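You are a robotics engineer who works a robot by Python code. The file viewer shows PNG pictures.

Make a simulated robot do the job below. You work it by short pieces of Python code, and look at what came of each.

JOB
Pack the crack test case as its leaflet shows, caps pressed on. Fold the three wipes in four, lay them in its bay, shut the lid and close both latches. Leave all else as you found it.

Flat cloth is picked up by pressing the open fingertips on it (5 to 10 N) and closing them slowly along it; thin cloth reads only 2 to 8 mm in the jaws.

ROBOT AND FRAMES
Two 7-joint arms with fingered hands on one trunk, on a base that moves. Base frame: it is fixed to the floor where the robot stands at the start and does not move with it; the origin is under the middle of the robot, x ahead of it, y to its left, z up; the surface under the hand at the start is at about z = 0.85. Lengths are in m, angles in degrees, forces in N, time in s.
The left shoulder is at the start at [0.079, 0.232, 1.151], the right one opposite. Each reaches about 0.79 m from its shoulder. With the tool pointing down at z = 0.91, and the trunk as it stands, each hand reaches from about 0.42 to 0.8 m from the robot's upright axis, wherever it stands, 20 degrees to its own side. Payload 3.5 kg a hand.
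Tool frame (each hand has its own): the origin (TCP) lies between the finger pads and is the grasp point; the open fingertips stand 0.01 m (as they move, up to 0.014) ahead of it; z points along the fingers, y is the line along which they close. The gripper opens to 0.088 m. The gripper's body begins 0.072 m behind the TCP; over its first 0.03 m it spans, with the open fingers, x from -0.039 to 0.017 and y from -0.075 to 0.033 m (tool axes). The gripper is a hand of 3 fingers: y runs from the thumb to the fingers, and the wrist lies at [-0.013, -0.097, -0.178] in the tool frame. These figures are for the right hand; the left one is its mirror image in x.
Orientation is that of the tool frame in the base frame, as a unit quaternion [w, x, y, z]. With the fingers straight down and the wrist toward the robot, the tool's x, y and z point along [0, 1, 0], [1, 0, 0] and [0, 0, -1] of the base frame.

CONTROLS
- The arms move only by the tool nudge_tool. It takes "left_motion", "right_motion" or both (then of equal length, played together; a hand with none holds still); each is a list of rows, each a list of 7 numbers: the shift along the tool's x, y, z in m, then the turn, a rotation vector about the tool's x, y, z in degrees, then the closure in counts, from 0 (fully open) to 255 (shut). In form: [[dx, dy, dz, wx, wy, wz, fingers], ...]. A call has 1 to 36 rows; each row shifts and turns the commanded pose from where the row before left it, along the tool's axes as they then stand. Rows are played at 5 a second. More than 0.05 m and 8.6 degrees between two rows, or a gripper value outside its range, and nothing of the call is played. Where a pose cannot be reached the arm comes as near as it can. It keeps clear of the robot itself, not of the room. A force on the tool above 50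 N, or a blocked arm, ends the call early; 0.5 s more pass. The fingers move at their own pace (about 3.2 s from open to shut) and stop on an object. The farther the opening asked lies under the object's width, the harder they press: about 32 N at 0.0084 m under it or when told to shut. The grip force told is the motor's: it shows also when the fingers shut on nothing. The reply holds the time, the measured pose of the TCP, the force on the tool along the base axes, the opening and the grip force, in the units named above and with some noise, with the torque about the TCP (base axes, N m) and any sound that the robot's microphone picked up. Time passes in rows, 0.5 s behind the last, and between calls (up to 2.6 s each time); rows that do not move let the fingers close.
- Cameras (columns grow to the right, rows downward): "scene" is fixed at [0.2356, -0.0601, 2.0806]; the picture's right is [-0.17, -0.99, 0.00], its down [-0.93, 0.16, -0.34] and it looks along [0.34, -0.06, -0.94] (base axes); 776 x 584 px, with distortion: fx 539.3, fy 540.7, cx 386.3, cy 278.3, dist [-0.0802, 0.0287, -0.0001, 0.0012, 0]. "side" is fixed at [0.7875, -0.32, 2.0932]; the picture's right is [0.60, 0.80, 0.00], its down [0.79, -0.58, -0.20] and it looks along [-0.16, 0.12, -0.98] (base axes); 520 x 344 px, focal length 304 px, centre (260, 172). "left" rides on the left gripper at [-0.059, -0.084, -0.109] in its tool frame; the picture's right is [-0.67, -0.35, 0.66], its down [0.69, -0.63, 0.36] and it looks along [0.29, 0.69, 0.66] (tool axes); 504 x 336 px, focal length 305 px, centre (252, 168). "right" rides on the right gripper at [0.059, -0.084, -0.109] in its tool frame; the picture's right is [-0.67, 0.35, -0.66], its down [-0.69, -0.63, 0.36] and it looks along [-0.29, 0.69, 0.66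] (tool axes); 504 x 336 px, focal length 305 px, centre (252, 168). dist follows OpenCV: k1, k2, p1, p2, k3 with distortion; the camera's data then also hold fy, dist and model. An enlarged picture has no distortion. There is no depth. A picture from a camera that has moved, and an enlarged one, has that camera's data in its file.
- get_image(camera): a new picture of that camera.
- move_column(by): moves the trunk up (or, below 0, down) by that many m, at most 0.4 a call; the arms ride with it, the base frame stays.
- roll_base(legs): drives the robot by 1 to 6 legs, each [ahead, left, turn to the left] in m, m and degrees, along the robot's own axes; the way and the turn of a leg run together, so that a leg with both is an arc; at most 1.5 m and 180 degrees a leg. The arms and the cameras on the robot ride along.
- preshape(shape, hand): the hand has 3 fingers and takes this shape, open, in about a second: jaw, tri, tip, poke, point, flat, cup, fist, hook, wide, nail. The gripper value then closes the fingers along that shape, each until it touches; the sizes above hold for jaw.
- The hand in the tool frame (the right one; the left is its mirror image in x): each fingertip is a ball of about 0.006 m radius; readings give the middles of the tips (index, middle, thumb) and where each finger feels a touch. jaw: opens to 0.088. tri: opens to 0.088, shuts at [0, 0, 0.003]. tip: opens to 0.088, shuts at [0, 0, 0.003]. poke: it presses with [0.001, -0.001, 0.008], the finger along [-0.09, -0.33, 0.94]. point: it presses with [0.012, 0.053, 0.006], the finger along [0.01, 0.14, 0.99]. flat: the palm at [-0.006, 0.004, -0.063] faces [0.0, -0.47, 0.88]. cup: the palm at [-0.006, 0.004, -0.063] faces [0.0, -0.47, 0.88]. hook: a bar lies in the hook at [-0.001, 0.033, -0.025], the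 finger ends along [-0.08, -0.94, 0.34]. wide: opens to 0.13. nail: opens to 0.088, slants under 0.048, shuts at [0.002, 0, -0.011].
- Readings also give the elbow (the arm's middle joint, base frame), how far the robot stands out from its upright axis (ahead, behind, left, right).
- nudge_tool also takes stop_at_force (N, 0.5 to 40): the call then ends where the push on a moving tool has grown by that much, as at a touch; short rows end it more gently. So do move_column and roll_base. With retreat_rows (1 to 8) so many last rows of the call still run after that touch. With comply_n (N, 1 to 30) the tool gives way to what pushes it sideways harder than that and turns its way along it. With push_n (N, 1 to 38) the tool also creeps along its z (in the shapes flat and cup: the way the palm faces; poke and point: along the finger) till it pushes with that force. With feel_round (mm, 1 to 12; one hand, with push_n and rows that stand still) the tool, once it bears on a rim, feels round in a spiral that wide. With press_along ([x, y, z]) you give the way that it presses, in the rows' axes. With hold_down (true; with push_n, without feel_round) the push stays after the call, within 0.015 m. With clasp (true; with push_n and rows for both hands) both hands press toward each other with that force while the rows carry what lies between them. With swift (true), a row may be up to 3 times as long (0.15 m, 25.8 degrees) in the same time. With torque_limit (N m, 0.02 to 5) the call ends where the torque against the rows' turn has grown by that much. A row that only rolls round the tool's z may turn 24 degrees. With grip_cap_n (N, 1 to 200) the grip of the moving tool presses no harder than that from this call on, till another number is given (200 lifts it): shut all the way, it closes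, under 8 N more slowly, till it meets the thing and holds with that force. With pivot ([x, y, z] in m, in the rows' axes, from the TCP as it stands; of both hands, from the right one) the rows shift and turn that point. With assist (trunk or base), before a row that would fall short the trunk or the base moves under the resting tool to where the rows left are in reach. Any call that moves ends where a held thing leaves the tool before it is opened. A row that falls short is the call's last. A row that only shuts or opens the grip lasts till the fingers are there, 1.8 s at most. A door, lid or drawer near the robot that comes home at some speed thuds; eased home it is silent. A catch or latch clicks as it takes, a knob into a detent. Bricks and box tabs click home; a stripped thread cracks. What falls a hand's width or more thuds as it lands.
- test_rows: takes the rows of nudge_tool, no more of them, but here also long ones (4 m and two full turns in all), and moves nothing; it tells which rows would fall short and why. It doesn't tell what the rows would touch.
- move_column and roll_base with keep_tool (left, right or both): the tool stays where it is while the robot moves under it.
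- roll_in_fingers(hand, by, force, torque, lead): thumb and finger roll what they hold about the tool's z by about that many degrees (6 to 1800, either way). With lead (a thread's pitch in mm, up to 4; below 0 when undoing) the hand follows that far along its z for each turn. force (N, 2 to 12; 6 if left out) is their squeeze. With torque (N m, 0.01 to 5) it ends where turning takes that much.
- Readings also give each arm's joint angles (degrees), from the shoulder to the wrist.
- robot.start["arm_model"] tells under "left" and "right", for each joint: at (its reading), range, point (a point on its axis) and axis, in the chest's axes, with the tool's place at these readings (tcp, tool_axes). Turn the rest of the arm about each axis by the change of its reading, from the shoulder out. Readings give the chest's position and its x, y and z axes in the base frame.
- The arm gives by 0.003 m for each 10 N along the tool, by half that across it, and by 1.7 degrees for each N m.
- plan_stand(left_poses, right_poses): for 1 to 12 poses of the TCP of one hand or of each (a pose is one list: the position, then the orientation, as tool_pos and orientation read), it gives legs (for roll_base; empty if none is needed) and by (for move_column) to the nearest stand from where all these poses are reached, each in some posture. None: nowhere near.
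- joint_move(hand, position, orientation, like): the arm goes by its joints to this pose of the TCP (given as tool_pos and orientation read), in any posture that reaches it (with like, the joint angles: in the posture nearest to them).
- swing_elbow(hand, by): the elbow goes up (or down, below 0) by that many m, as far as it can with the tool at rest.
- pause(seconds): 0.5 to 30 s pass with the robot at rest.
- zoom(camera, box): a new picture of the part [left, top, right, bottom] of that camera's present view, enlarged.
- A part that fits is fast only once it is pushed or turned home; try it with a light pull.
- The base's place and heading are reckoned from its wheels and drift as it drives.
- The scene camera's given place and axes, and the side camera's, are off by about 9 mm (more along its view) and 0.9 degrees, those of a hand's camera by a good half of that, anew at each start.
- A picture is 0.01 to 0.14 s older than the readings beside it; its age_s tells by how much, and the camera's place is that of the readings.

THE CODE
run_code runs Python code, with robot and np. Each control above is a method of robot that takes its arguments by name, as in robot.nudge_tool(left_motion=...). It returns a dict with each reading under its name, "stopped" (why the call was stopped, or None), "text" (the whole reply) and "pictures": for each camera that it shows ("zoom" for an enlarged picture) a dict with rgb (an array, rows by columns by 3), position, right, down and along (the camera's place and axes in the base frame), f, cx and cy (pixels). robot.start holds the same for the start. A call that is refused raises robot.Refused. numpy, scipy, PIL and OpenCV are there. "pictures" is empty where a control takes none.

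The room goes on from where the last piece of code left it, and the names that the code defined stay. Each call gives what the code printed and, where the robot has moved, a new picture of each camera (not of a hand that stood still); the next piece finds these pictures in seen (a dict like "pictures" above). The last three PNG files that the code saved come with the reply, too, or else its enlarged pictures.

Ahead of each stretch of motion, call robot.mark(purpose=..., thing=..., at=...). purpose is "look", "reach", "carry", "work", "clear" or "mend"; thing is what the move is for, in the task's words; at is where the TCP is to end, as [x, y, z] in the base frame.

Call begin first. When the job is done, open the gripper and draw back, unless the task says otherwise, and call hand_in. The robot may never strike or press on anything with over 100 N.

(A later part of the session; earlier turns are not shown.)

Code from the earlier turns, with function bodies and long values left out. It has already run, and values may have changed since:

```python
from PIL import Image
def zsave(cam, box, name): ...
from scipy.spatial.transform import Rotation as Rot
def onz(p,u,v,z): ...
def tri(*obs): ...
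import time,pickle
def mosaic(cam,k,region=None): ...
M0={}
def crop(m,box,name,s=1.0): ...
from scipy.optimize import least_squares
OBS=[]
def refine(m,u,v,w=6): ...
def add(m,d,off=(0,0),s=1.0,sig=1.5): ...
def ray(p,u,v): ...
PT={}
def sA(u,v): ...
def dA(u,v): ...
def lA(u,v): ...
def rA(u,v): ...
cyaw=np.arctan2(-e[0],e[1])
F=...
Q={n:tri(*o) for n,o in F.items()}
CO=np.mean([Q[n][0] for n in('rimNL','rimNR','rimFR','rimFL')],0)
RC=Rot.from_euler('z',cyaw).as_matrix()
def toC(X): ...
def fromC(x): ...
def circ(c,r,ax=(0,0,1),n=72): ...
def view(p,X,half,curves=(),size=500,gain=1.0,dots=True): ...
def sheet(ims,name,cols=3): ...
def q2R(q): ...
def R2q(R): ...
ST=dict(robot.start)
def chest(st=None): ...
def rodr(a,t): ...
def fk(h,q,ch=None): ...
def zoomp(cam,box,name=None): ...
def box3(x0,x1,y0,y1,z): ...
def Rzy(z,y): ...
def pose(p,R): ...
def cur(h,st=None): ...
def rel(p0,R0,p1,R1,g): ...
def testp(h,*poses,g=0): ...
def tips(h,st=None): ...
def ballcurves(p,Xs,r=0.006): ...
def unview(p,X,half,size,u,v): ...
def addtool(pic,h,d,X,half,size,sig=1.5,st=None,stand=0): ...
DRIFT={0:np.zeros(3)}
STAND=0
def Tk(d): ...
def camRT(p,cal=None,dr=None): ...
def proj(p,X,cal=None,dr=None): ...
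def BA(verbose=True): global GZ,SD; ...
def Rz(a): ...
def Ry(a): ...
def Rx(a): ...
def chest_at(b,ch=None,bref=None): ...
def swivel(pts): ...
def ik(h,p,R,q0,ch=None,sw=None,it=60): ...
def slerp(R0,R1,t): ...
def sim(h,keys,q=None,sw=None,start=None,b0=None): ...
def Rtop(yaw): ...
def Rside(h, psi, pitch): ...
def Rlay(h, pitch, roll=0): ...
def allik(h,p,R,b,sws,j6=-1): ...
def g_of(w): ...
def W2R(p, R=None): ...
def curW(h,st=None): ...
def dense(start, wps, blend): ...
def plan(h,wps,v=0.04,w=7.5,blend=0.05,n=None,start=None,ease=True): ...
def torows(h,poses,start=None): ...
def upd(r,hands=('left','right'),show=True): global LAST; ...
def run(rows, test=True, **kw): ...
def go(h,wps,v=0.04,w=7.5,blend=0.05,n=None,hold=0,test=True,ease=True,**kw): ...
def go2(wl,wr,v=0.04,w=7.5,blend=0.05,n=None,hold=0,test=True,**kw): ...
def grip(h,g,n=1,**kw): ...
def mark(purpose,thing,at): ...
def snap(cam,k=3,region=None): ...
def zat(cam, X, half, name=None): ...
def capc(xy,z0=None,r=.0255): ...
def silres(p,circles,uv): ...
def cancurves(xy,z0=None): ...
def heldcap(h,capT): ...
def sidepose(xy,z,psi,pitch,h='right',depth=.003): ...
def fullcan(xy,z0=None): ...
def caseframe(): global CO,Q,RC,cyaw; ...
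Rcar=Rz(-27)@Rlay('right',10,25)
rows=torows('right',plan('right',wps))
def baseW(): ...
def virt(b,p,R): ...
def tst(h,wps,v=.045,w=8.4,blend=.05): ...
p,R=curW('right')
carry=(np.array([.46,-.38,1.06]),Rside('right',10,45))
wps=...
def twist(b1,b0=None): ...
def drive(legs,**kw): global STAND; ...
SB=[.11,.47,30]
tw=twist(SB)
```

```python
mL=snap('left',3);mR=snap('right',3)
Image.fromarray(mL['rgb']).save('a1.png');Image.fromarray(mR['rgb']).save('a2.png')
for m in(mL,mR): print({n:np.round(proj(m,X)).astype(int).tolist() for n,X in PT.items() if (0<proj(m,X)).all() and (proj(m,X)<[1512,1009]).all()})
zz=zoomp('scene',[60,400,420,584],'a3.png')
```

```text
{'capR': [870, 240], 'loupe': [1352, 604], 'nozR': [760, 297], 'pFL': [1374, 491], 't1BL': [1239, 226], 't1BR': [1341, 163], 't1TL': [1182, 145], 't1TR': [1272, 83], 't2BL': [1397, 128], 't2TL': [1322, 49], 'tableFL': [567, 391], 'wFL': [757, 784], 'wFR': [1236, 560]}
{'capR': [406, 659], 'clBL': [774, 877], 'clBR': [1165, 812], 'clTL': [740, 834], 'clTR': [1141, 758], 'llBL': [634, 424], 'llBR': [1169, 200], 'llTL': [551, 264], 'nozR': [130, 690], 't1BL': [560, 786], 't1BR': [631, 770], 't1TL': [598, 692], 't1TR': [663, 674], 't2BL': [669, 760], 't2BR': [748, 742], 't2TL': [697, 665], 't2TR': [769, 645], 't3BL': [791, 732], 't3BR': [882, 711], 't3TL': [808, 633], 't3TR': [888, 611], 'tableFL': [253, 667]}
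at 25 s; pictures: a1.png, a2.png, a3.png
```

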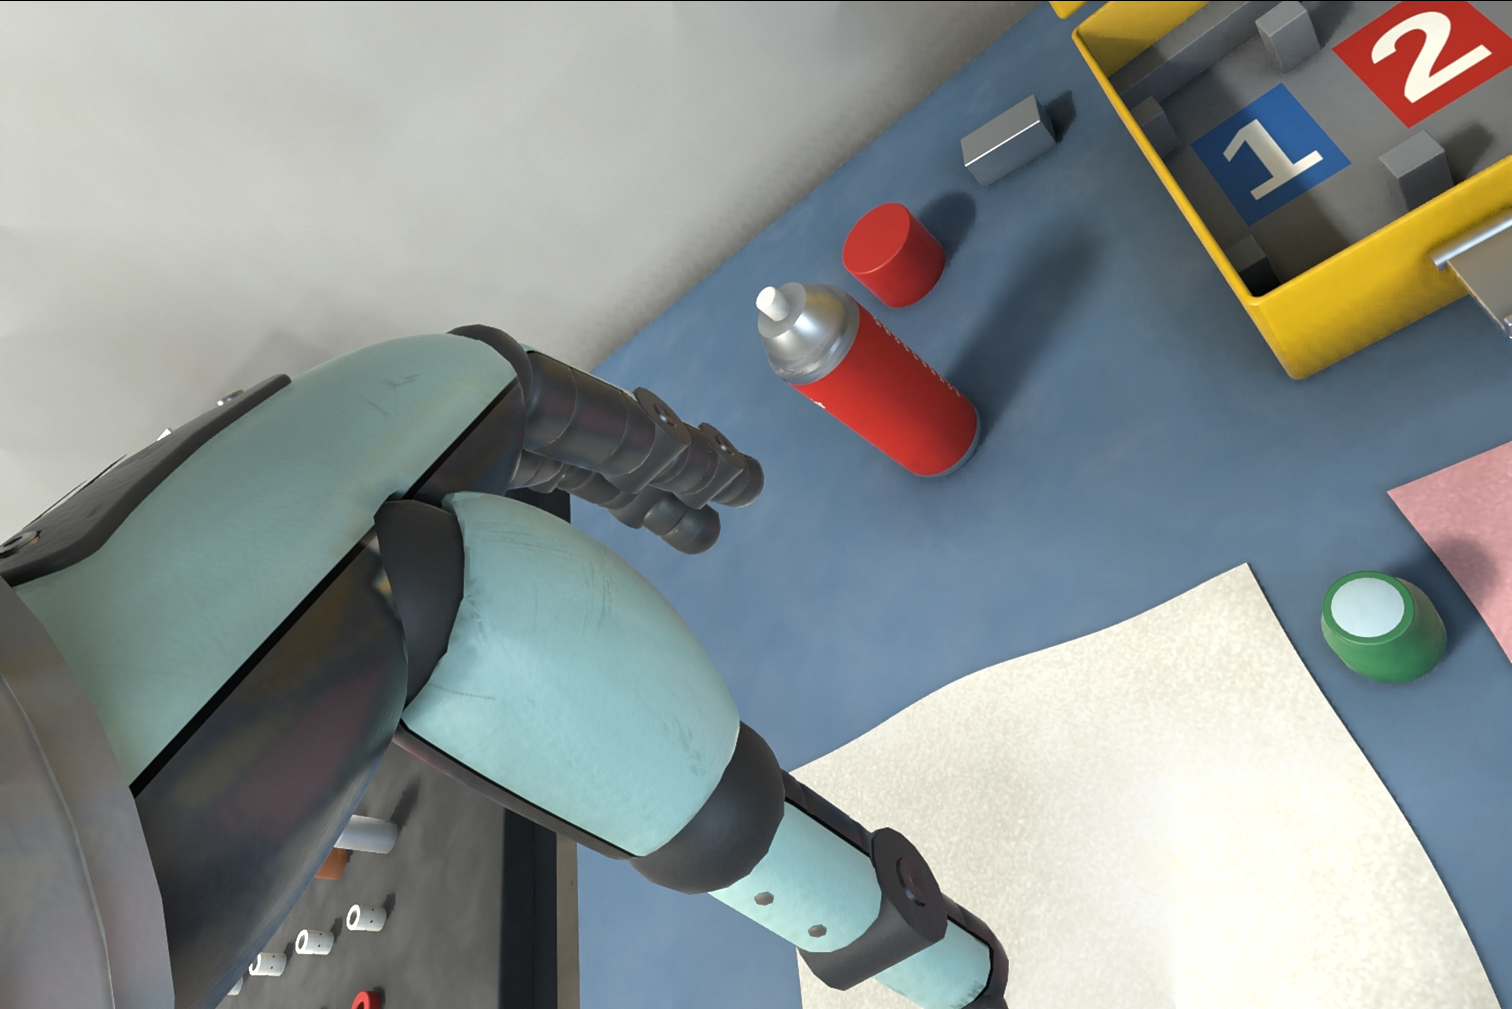

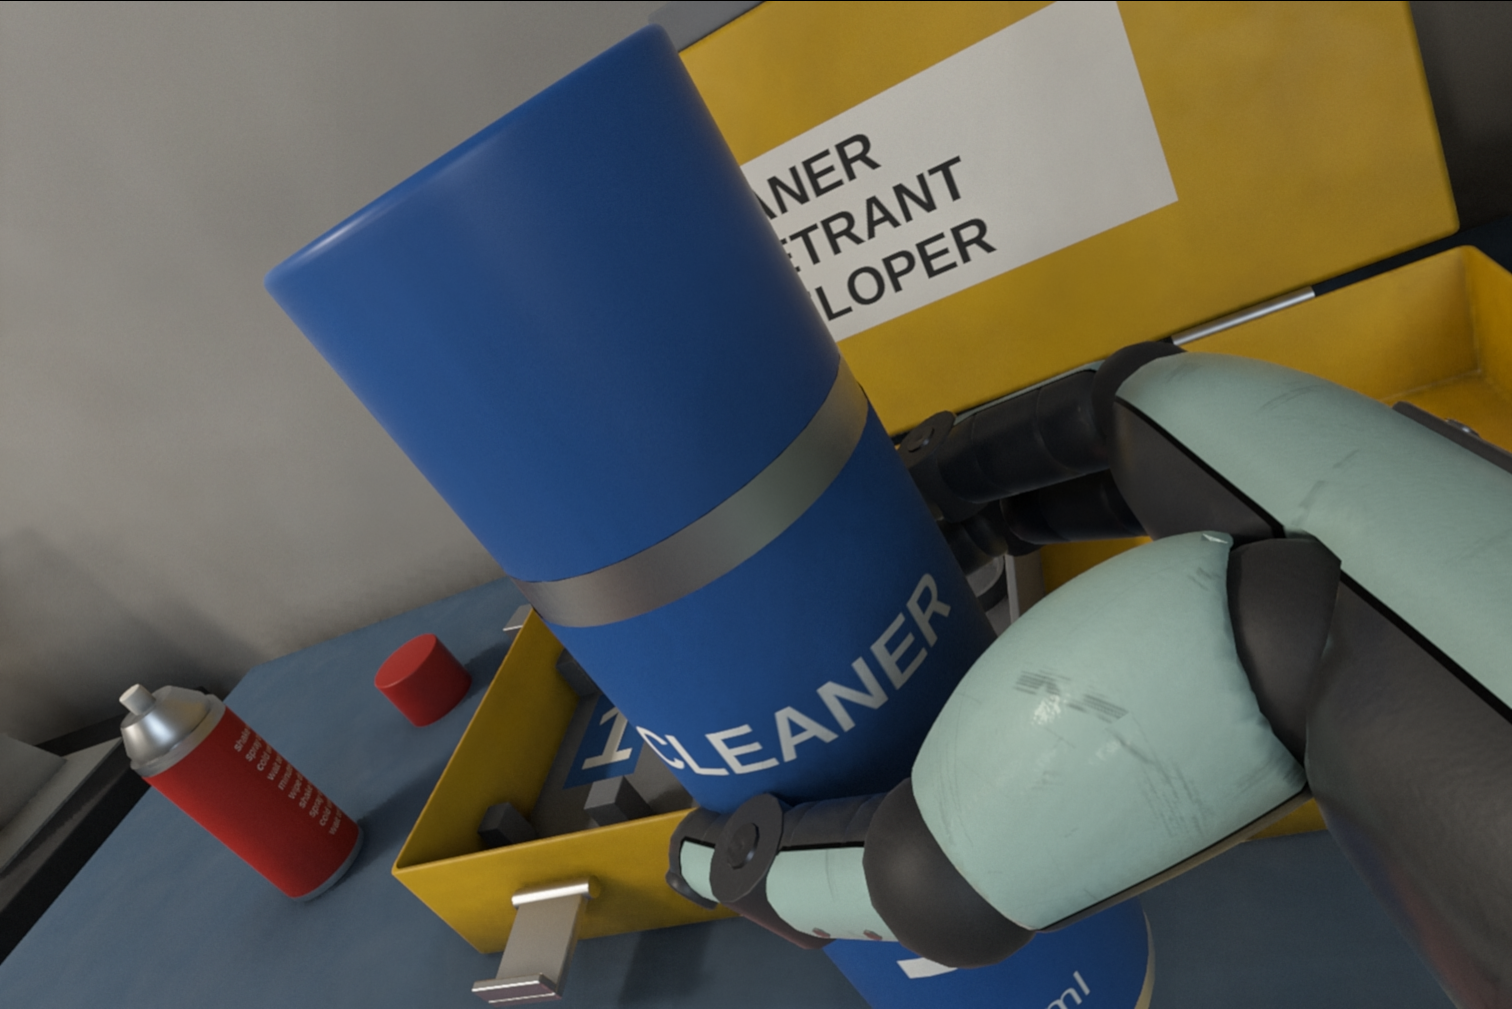

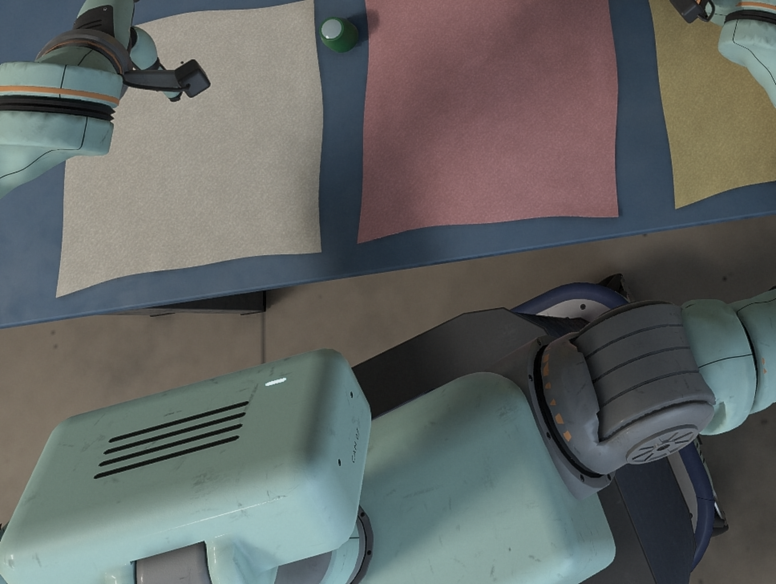

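```python
add(mL,dict(capR=(878,238),loupe=(1367,606),nozR=(768,296),pFL=(1387,492),t1BL=(1251,226),t1BR=(1352,163),t1TL=(1191,145),t1TR=(1282,83),t2BL=(1409,128),t2TL=(1331,49),wFR=(1247,562),blkNL=(966,166),blkFL=(961,143),blkFR=(1033,96),blkNR=(1041,120)))
add(mR,dict(llBR=(1178,201),t1BL=(563,788),nozR=(133,693),capR=(408,660),tableFL=(252,669)))
add(M0['scene'],dict(blkNL=(82,609),blkFL=(89,567),blkNR=(181,610),blkFR=(186,568)),(900,50))
add(M0['side'],dict(blkNL=(1185,414),blkFL=(1207,450),blkNR=(1109,450)),(950,650),1.2)
OBS[:]=[o for o in OBS if not(o[1]=='lfx2' and o[0]['cam']=='scene')]
t0=time.time();BA();print(time.time()-t0,DRIFT[STAND][:2]*1000,np.degrees(DRIFT[STAND][2]),baseW())
for n in('nozR','capR','t1BL','t3BR','loupe','blkNL','blkFL','blkNR','blkFR'): print(n,PT[n],SD[n]*1000)
caseframe()
b=baseW()
for q in [(478,309),(462,314),(530,314),(352,370)]: print(q,[Rz(-b[2])@(onz(zz,*q,z)-[b[0],b[1],0]) for z in(.89,)],onz(zz,*q,.89))
print('leg',onz(zz,265,312,0),onz(zz,265,292,0),'wheel',onz(zz,620,274,.05),onz(zz,590,283,.2))
def edge(y): return np.interp(y,[PT['tableNR'][1],PT['tableNL'][1]],[PT['tableNR'][0],PT['tableNL'][0]])
print(edge(.3),edge(.47), onz(zz,480,251,.85))
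```

```text
scene [ 0.9566 -5.5436 -2.2395] [-0.1891 -0.8259  0.2689]
side [ 1.7724  3.0969 -5.1435] [-0.247  -0.3444  0.4335]
left [-5.4467 -0.9172 -6.1391] [ 0.2123 -0.134  -0.1327]
right [-8.0184 -2.9875 -1.2511] [ 0.0376  0.0152 -0.245 ]
rms 0.21968746123055322 0.33744950978415833 {'cloth': 0.8522325082060419, 'tile': 0.8584488549085283, 'noz': 1.01034277467365, 'cap': 0.8910331831806343, 'table': 0.8493792761173328}
[]
[]
1.0372085571289062 [2.6288 2.6032] 0.014695273788014189 [ 0.0837  0.228  16.1147]
nozR [0.8109 0.4537 1.0102] [1.5821 1.7825 0.9051]
capR [0.945  0.4358 0.8911] [1.9645 1.9669 1.4156]
t1BL [0.816  0.2693 0.8585] [1.5912 1.4703 1.176 ]
t3BR [0.811  0.0773 0.8585] [1.616  1.0678 1.2338]
loupe [0.6115 0.3146 0.8907] [1.3056 1.4602 1.6214]
blkNL [0.9693 0.3716 0.8734] [2.0374 1.8312 1.8026]
blkFL [0.993  0.3667 0.8737] [2.0849 1.8359 1.8003]
blkNR [0.9596 0.3217 0.8737] [2.     1.689  1.7287]
blkFR [0.9839 0.3173 0.8733] [2.5814 1.7378 2.3932]
CO [0.8327 0.0389 0.    ] -1.4743294592935237
(478, 309) [array([ 0.1873, -0.1016,  0.89  ])] [0.2918 0.1824 0.89  ]
(462, 314) [array([ 0.1899, -0.0851,  0.89  ])] [0.2897 0.1989 0.89  ]
(530, 314) [array([ 0.1598, -0.1476,  0.89  ])] [0.2782 0.1306 0.89  ]
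(352, 370) [array([0.1885, 0.0339, 0.89  ])] [0.2553 0.3129 0.89  ]
leg [0.3887 0.7397 0.    ] [0.4228 0.7386 0.    ] wheel [0.3445 0.1029 0.05  ] [0.3311 0.1406 0.2   ]
0.35216134710178953 0.3567065116512468 [0.3516 0.1827 0.85  ]
at 25 s; pictures: none, as the robot has not moved
```

```python
SB=[.118,.465,30]
drive([twist(SB)])
mL=snap('left',3);mR=snap('right',3)
Image.fromarray(mL['rgb']).save('a1.png');Image.fromarray(mR['rgb']).save('a2.png')
def pred(m): print({n:np.round(proj(m,X)).astype(int).tolist() for n,X in PT.items() if (0<proj(m,X)).all() and (proj(m,X)<m['rgb'].shape[1::-1]).all() and (X-camRT(m)[1])@camRT(m)[0][:,2]>0})
pred(mL);pred(mR)
```

```text
t 27.6 stopped: None
  left pos [0.525  0.7347 1.143 ] F [-0.9, -2.1, 1.1] M [0.31, -0.06, -0.06] open 0.0876 grip 0.1 q [112.6, 46.8, -63.5, 105.4, 117.2, -119.7, 122.1] elb [0.255, 0.912, 1.259]
  right pos [0.6872 0.3811 1.059 ] F [1.3, 1.4, -4.6] M [0.35, -0.45, 0.07] open 0.0335 grip 31.7 q [-9.9, 56.7, 32.7, 126.8, 93.1, -44.9, 81.6] elb [0.38, 0.036, 0.979]
  >> right_touch: [[0.005, 0.022, 0.0018], [-0.0088, 0.0234, 0.0036], [0.0003, -0.0245, -0.0011]]
base [ 0.1177  0.4669 30.3147] chest [0.1334, 0.4718, 1.1326] [0.55, 0.26, 0.38, 0.57]
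{}
{'capR': [1031, 518], 'nozR': [793, 513], 'tableFL': [665, 502], 'blkFL': [1200, 458], 'blkFR': [1322, 448], 'blkNL': [1187, 491], 'blkNR': [1314, 484]}
at 28 s; pictures: scene, right, left, side, a1.png, a2.png
```

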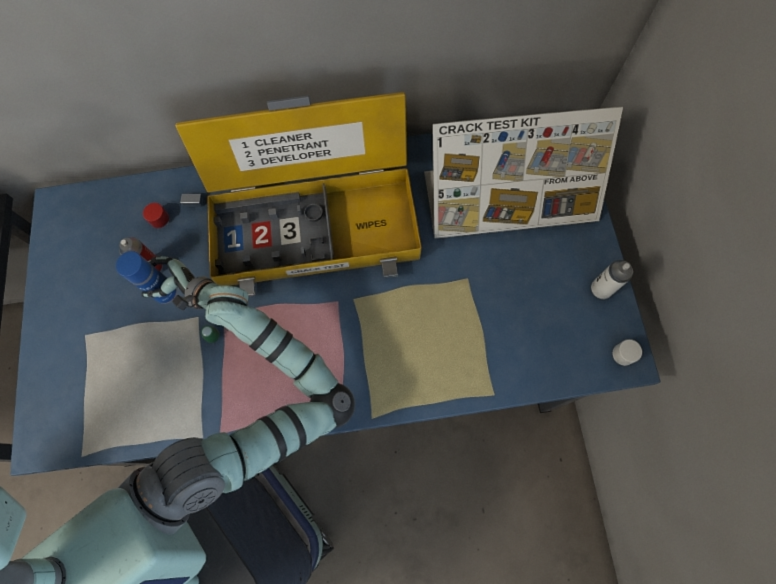

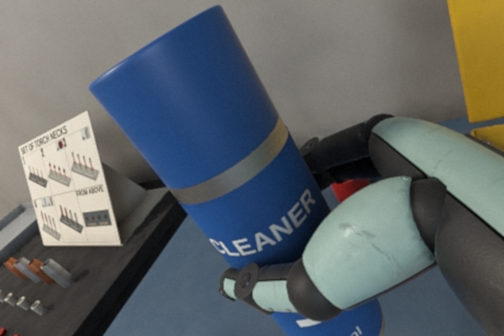

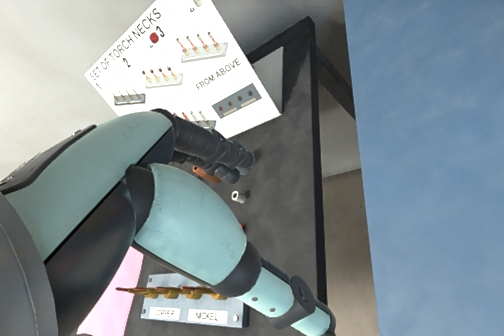

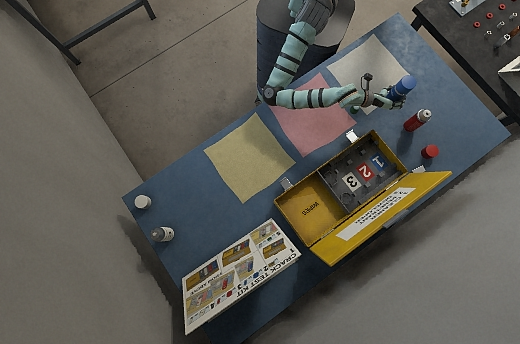

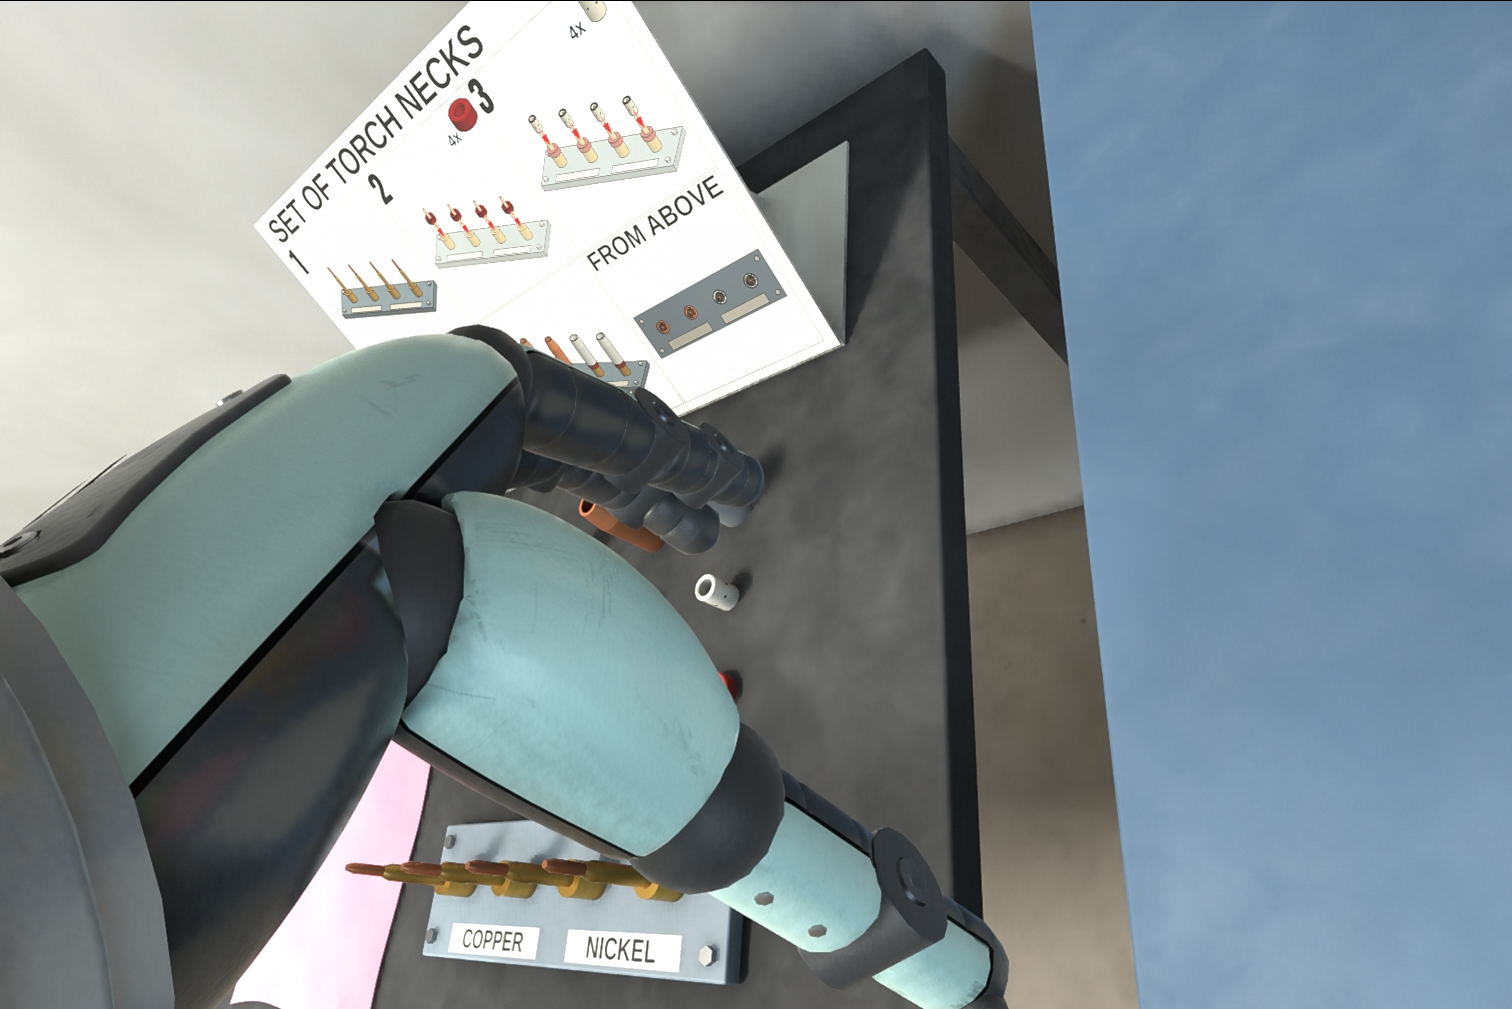

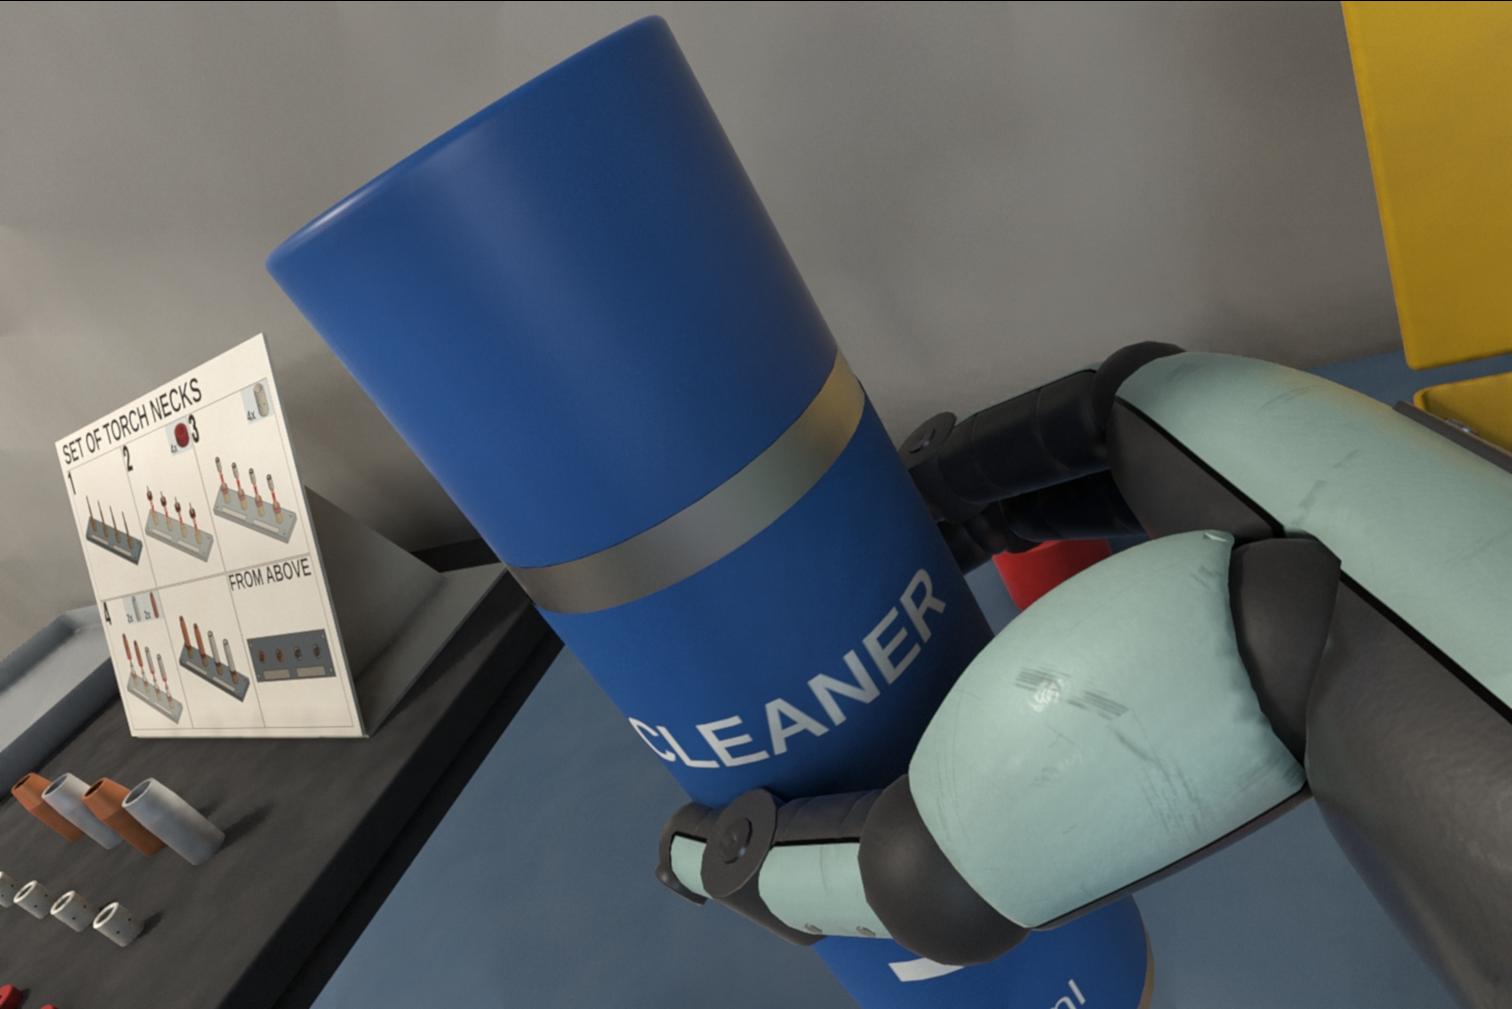

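```python
CL=0.168
def cyl(c,a,zs=None,r=.025,n=72):
    zs=(0,CL) if zs is None else zs
    return [circ(np.array(c)+np.array(a)*(z-CL/2),r,a,n) for z in zs]
def curvedist(p,C,uv):
    q=proj(p,C);a,b=q[:-1],q[1:];out=[]
    for x in np.array(uv,float):
        t=np.clip(((x-a)*(b-a)).sum(1)/((b-a)**2).sum(1),0,1);d=x-(a+t[:,None]*(b-a));i=np.argmin((d**2).sum(1))
        e=b[i]-a[i];out.append((e[0]*d[i,1]-e[1]*d[i,0])/np.linalg.norm(e))
    return np.array(out)
def fitcan(h,sil,rings=(),x0=None,extra=False):
    p,R=curW(h)
    def mk(x):
        a=np.array([1,x[3],x[4]]);a/=np.linalg.norm(a);return x[:3],a
    def f(x):
        c,a=mk(x);c,a=p+R@c,R@a
        r=[silres(m,cyl(c,a),uv) for m,uv in sil]
        r+=[curvedist(m,cyl(c,a,(z,),n=144)[0],uv) for m,z,uv in rings]
        return np.concatenate(r+[(x-x0)/[.01,.005,.01,.1,.1]])
    x0=np.array([.006,0,-.008,0,-.2]) if x0 is None else x0
    s=least_squares(f,x0,jac='3-point',diff_step=None,x_scale=[.001]*3+[.01]*2)
    print('res',np.round(s.fun[:-5],1));return mk(s.x)
canC,canA=fitcan('right',[(mR,[(270,272),(500,562),(700,800),(860,1005),(668,27),(837,350),(990,630),(400,163),(530,78),(1153,970),(1135,900)])],[(mR,.127,[(560,565),(700,498),(800,410)]),(mR,.120,[(580,613),(720,545),(820,460)])])
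print(canC,canA,np.degrees(np.arctan2(-canA[2],canA[0])))
def laypose(slotC,roll,h='right'):
    # tool pose that puts the can's centre at slotC (case frame), axis along the case's x
    Al=Rot.align_vectors([[1,0,0]],[canA])[0].as_matrix()
    R=Rlay(h,0,roll)@Al
    return fromC(slotC)-R@canC,R
SLOT=[.2058,.1339,.0620]
def jpath(h,p1,R1,sw,n=6,q1=None):
    q0=np.array(ST[h+'_joint angles'],float);A,t=Tk(DRIFT[STAND]);cp,cR=chest();ch=(A@cp+t,A@cR)
    q=q0.copy() if q1 is None else np.array(q1,float)
    q,ep,er,pts=ik(h,p1,R1,q,ch,sw,it=100);print('goal q',np.round(q),ep,er)
    e0=curW(h)[0]-fk(h,q0,ch)[0]
    out=[]
    for s in np.linspace(0,1,n+1)[1:-1]:
        p,R,_,_=fk(h,q0*(1-s)+q*s,ch);out.append((p+e0*(1-s),R))
    return out+[(p1,R1)]
ph,Rh=laypose([0,SLOT[0]-.003,.962],25)
wps=jpath('right',ph,Rh,-85,q1=[67,73,-47,50,122,-132,155])
for w in wps: print(w[0],'can ends',w[0]+w[1]@(canC-canA*CL/2),w[0]+w[1]@(canC+canA*CL/2))
print(tst('right',wps+[laypose([0,SLOT[0],.883],25)]))
```

```text
res [-1.   3.7 -1.1  4.2  4.4  1.   3.8 -3.   0.  -2.6  4.2  4.   2.4  0.1  4.1 -7.5 -7. ]
[ 0.0055 -0.0015 -0.0128] [ 0.9709  0.015  -0.2389] 13.821146214722267
goal q [  70.   74.  -51.   50.  131. -138.  156.] 2.9748630907929883e-06 0.001135288684449539
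[0.722  0.4094 0.9935] can ends [0.6931 0.3902 0.9255] [0.7554 0.4083 1.0804]
[0.7445 0.425  0.9376] can ends [0.696  0.3965 0.8859] [0.8035 0.4362 1.0087]
[0.7643 0.4163 0.8993] can ends [0.7032 0.382  0.8687] [0.8399 0.4368 0.9496]
[0.7873 0.3804 0.8865] can ends [0.7185 0.3488 0.8763] [0.8728 0.4015 0.9166]
[0.8119 0.3211 0.904 ] can ends [0.7382 0.3013 0.9085] [0.9029 0.3326 0.92  ]
[0.8296 0.2451 0.9512] can ends [0.754  0.2438 0.962 ] [0.9219 0.2395 0.962 ]
[16] every row is in reach
at 28 s; pictures: scene, side
```

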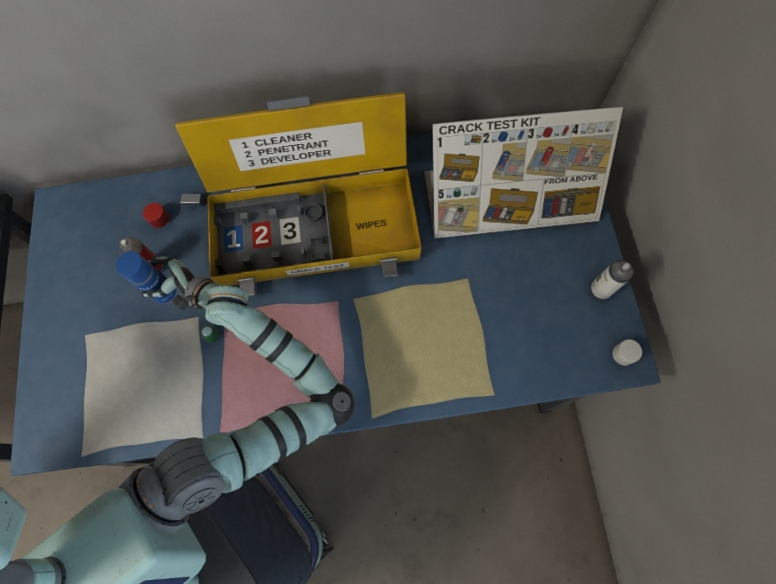

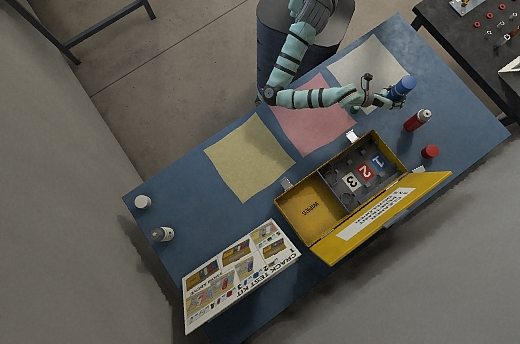

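```python
p,R=curW('right')
def showpath(h,wps,can=True):
    P=plan(h,wps);q=np.array(ST[h+'_joint angles'],float);A,t=Tk(DRIFT[STAND]);cp,cR=chest();ch=(A@cp+t,A@cR)
    for pp,RR,g in P[1::2]:
        q,ep,er,pts=ik(h,pp,RR,q,ch)
        s=f'{np.round(pp,3)} q{np.round(q)} e{ep:.3f} elb{np.round(pts[3],2)} wr{np.round(pts[5],2)}'
        if can: s+=f' bot{np.round(pp+RR@(canC-canA*CL/2),3)} top{np.round(pp+RR@(canC+canA*CL/2),3)}'
        print(s)
w2=[(np.array([.765,.30,1.02]),wps[2][1]),(np.array([.815,.255,.985]),wps[4][1]),(ph,Rh)]
print(tst('right',w2));showpath('right',w2)
```

```text
[14] every row is in reach
[0.698 0.37  1.054] q[-11.  63.  33. 123.  98. -49.  87.] e0.000 elb[0.4  0.03 1.01] wr[0.61 0.2  1.11] bot[0.685 0.353 0.98 ] top[0.71  0.367 1.146]
[0.716 0.351 1.044] q[-12.  74.  33. 115. 110. -57.  93.] e0.000 elb[0.42 0.02 1.06] wr[0.64 0.19 1.14] bot[0.687 0.327 0.978] top[0.749 0.356 1.132]
[0.735 0.331 1.035] q[-11.  85.  28. 104. 124. -66.  96.] e0.000 elb[0.44 0.03 1.11] wr[0.68 0.18 1.16] bot[0.691 0.302 0.98 ] top[0.786 0.344 1.112]
[0.753 0.312 1.026] q[ -1.  98.  10.  91. 141. -73.  95.] e0.000 elb[0.47 0.05 1.17] wr[0.72 0.18 1.17] bot[0.698 0.279 0.985] top[0.821 0.33  1.088]
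[0.773 0.293 1.014] q[ 31.  96. -18.  81. 143. -93. 109.] e0.000 elb[0.5  0.07 1.16] wr[0.76 0.18 1.18] bot[0.709 0.26  0.989] top[0.852 0.314 1.06 ]
[0.792 0.276 1.001] q[  48.   90.  -30.   73.  139. -111.  125.] e0.000 elb[0.53 0.1  1.15] wr[0.79 0.2  1.19] bot[0.722 0.247 0.99 ] top[0.877 0.295 1.033]
[0.81  0.26  0.987] q[  60.   83.  -40.   62.  137. -127.  138.] e0.000 elb[0.55 0.13 1.15] wr[0.83 0.22 1.19] bot[0.737 0.238 0.989] top[0.9   0.273 1.007]
[0.823 0.249 0.966] q[  68.   78.  -48.   54.  133. -135.  150.] e0.000 elb[0.57 0.16 1.14] wr[0.85 0.24 1.17] bot[0.748 0.24  0.974] top[0.916 0.251 0.978]
[0.83  0.245 0.951] q[  70.   74.  -52.   50.  131. -138.  156.] e0.000 elb[0.58 0.18 1.14] wr[0.86 0.26 1.15] bot[0.754 0.244 0.962] top[0.922 0.24  0.962]
at 28 s; pictures: scene, side
```

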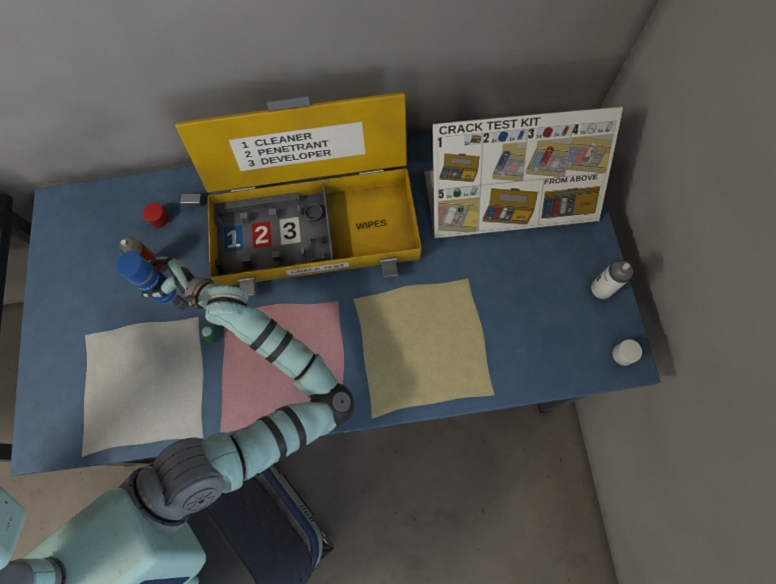

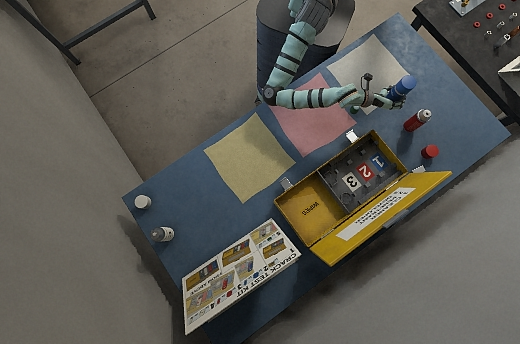

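```python
mark('carry','blue can',laypose([0,SLOT[0],.883],25)[0])
go('right',w2,hold=1)
mR=snap('right',3);X=fromC([0,.2,.92]);s1=zat('scene',X,.16);d1=zat('side',X,.16)
Image.fromarray(mR['rgb']).save('a1.png');pred(mR)
def heldcan(h='right',zs=(0,.12,.127,CL)):
    p,R=curW(h);return cyl(p+R@canC,R@canA,zs)
sheet([view(q,X,.13,heldcan(),750,gain=1.6) for q in (s1,d1)],'a2.png',2)
```

```text
t 31.7 stopped: None
  right pos [0.8303 0.243  0.9511] F [-0.7, 0.5, -1.8] M [0.07, -0.23, 0.08] open 0.0341 grip 31.5 q [70.0, 75.5, -51.7, 51.9, 132.3, -138.3, 156.9] elb [0.577, 0.171, 1.139]
  >> right_touch: [[0.0038, 0.0231, 0.001], [-0.0111, 0.0227, 0.0019], [-0.0001, -0.024, -0.0026]] | right joints allow a turn about the tool's z of: [20.0, -160.0]
{'clBL': [1039, 565], 'clBR': [1242, 318], 'clTL': [1113, 579], 'clTR': [1317, 312], 'pFR': [1207, 519], 'pNR': [1331, 922], 't1BL': [521, 716], 't1BR': [660, 583], 't1TL': [323, 493], 't1TR': [499, 361], 't2BL': [723, 523], 't2BR': [834, 418], 't2TL': [578, 304], 't2TR': [714, 203], 't3BL': [884, 371], 't3BR': [975, 284], 't3TL': [774, 156], 't3TR': [883, 76], 'yFL': [1245, 466], 'yFR': [1466, 143], 'yNL': [1375, 837]}
at 32 s; pictures: scene, right, side, a1.png, a2.png
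```

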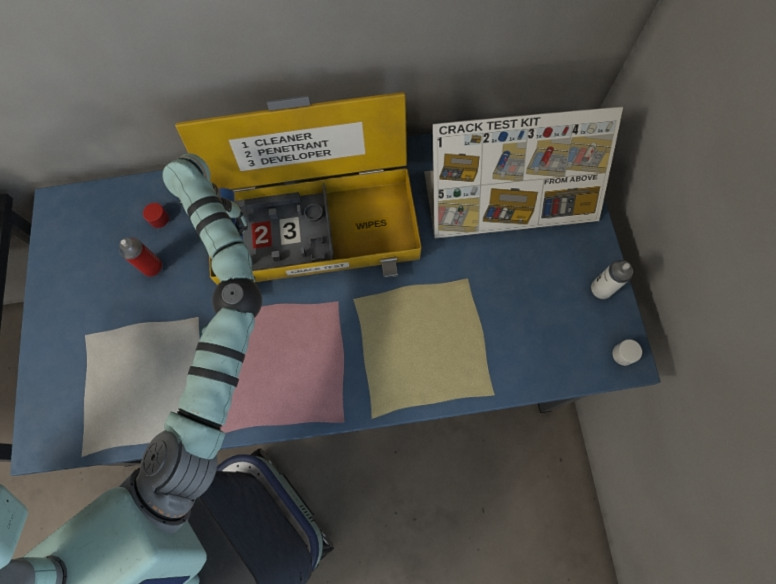

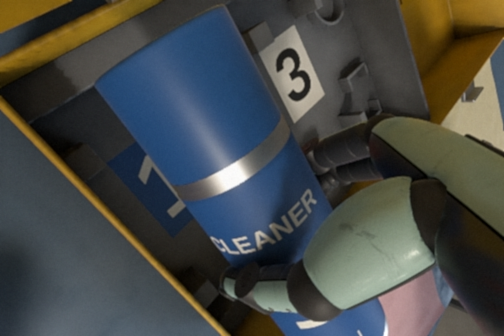

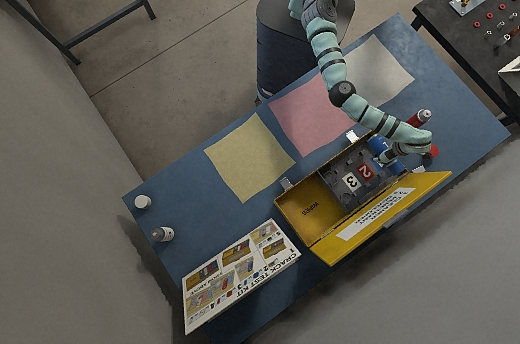

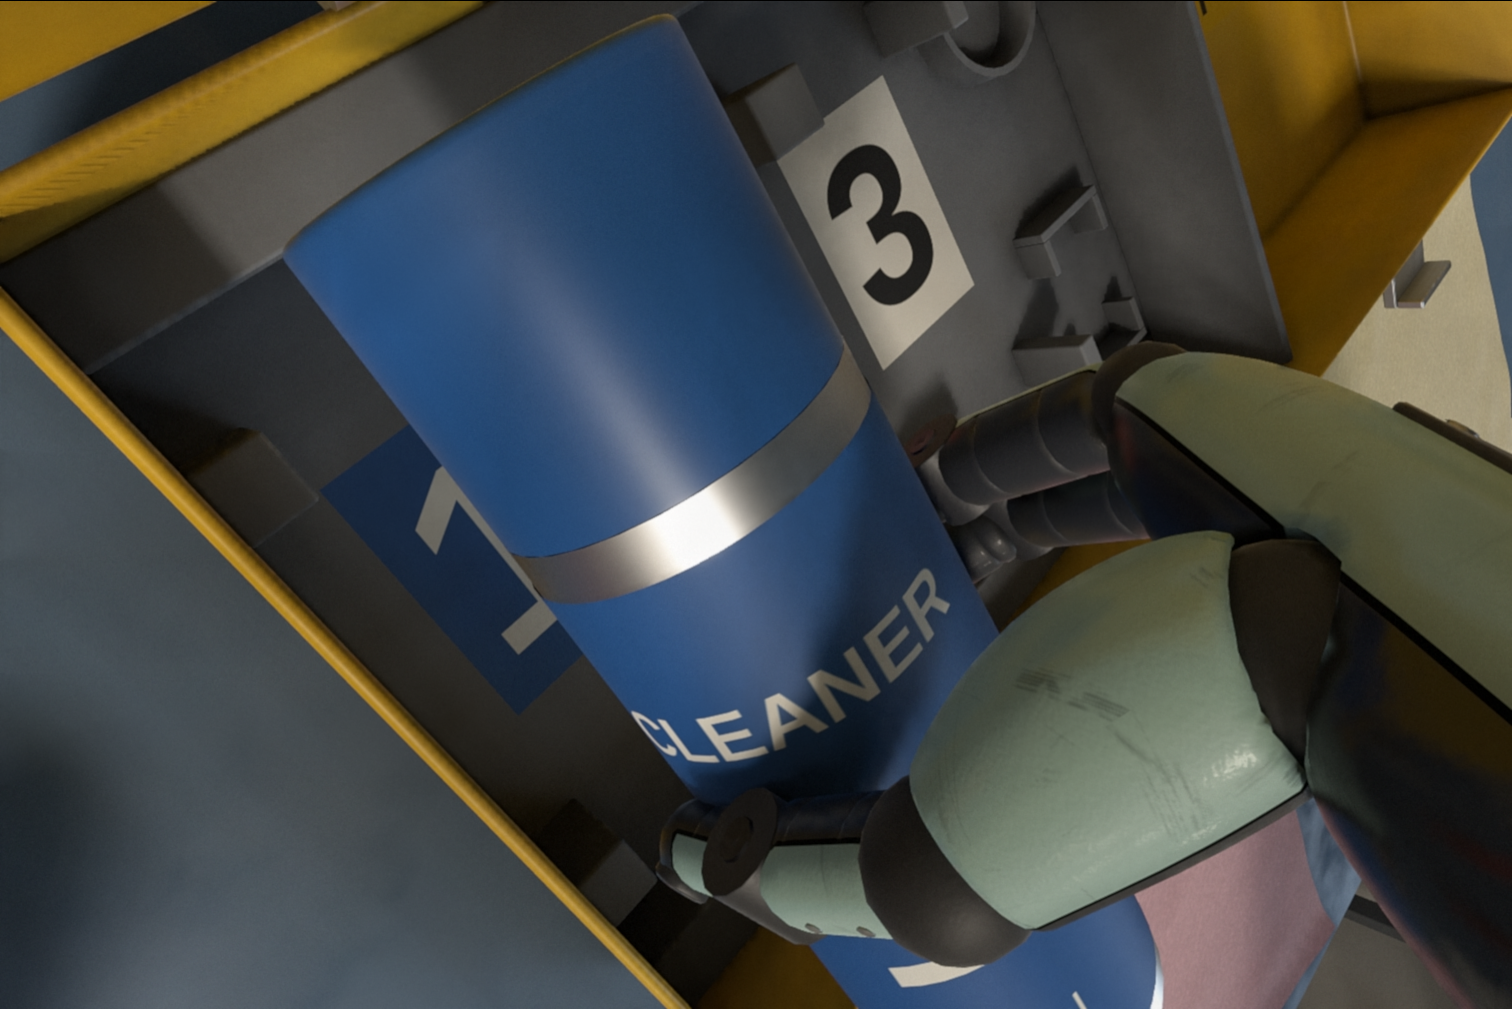

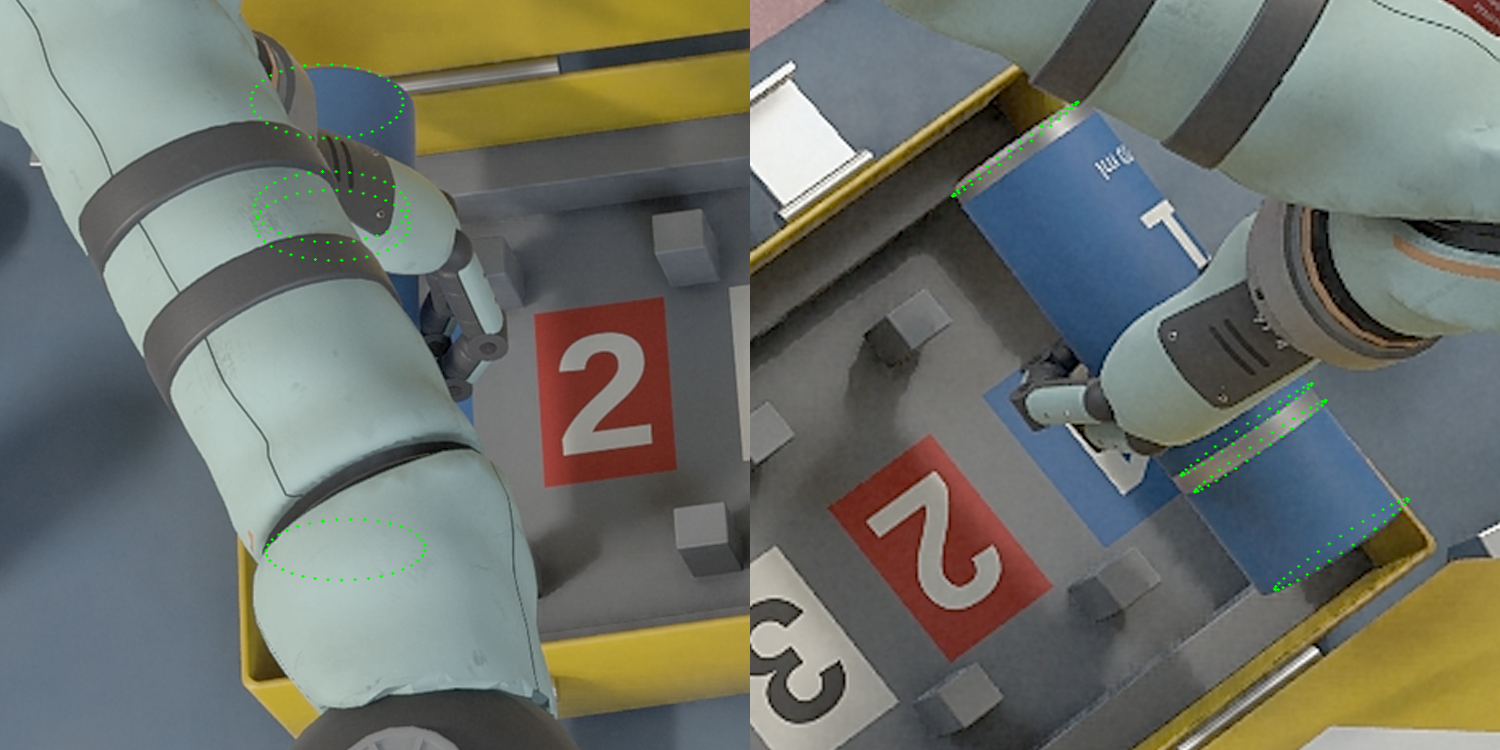

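```python
add(mR,dict(t1BL=(519,716),t1TL=(321,491),t3BL=(884,371),t3BR=(974,285),t3TR=(883,75)))
BA(False);caseframe();print(DRIFT[STAND][:2]*1000,np.degrees(DRIFT[STAND][2]))
U=lambda m,pts,half=.13,size=750,X_=None:[unview(m,X if X_ is None else X_,half,size,*q) for q in pts]
def fitcan(h,sil,rings=(),x0=None):
    p,R=curW(h)
    def mk(x):
        a=np.array([1,x[3],x[4]]);a/=np.linalg.norm(a);return x[:3],a
    def f(x):
        c,a=mk(x);c,a=p+R@c,R@a
        sc_=lambda m:1000*np.linalg.norm(c-camRT(m)[1])/m['f']
        r=[silres(m,cyl(c,a),uv)*sc_(m) for m,uv in sil]
        r+=[curvedist(m,cyl(c,a,(z,),n=144)[0],uv)*sc_(m) for m,z,uv in rings]
        return np.concatenate(r+[(x-x0)/[.01,.005,.01,.1,.1]])
    x0=np.array([.006,0,-.008,0,-.2]) if x0 is None else x0
    s=least_squares(f,x0,jac='3-point',x_scale=[.001]*3+[.01]*2)
    print('res mm',np.round(s.fun[:-5],1));c,a=mk(s.x)
    print('tool',c,a,'case: centre',toC(p+R@c),'axis',(R@a)@RC);return c,a
canC,canA=fitcan('right',[(mR,[(286,258),(505,548),(690,790),(855,1005),(680,25),(843,342),(997,630),(400,158),(540,72),(1162,990),(1135,895)]),
 (d1,U(d1,[(205,190),(335,103),(250,255),(330,360),(380,148),(450,250),(472,535),(512,590),(650,507),(610,450),(590,558)])),(s1,U(s1,[(330,67),(380,72),(413,110),(416,160),(418,290)]))],
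 [(mR,.127,[(560,554),(700,490),(800,410)]),(mR,.120,[(580,603),(720,548),(830,462)])])
sheet([view(q,X,.13,heldcan(),750,gain=1.6) for q in (s1,d1)],'a2.png',2)
for n in('post12F','post12N','post01F','post01N','railF_R_near','railN_R'): print(n,toC(Q[n][0]))
print([toC(onz(mR,*q,.8585)) for q in[(88,373),(283,250),(319,497),(256,545)]],[toC(onz(mR,*q,.8835)) for q in[(248,428),(185,478),(574,798)]])
```

```text
CO [0.8327 0.0389 0.    ] -1.480525513239428
[2.5434 0.3561] 0.14445283687350186
res mm [ 0.9  1.4  1.5  1.5  0.7  0.3  0.7  1.1  1.1 -0.2  0.6  0.9 -0.5  1.6  1.8  2.3 -0.4 -0.3  0.4 -0.5  0.7  0.6 -0.7  0.7  0.6  1.3  1.2  0.8  0.4  0.1  1.2
  0.5  0.5]
tool [ 0.0066 -0.0013 -0.0128] [ 0.9728  0.0464 -0.2271] case: centre [0.0011 0.2003 0.9615] axis [ 0.9995 -0.0212 -0.0244]
post12F [0.0586 0.1699 0.8834]
post12N [-0.058   0.1702  0.8856]
post01F [0.059  0.2396 0.8838]
post01N [-0.0577  0.2389  0.8847]
railF_R_near [0.0892 0.0263 0.8851]
railN_R [-0.0877  0.0283  0.88  ]
[array([0.0885, 0.2461, 0.8585]), array([0.0892, 0.2045, 0.8585]), array([0.0463, 0.2305, 0.8585]), array([0.0461, 0.2456, 0.8585])] [array([0.0673, 0.2335, 0.8835]), array([0.0664, 0.2464, 0.8835]), array([-0.0347,  0.2344,  0.8835])]
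at 32 s; pictures: a2.png
```

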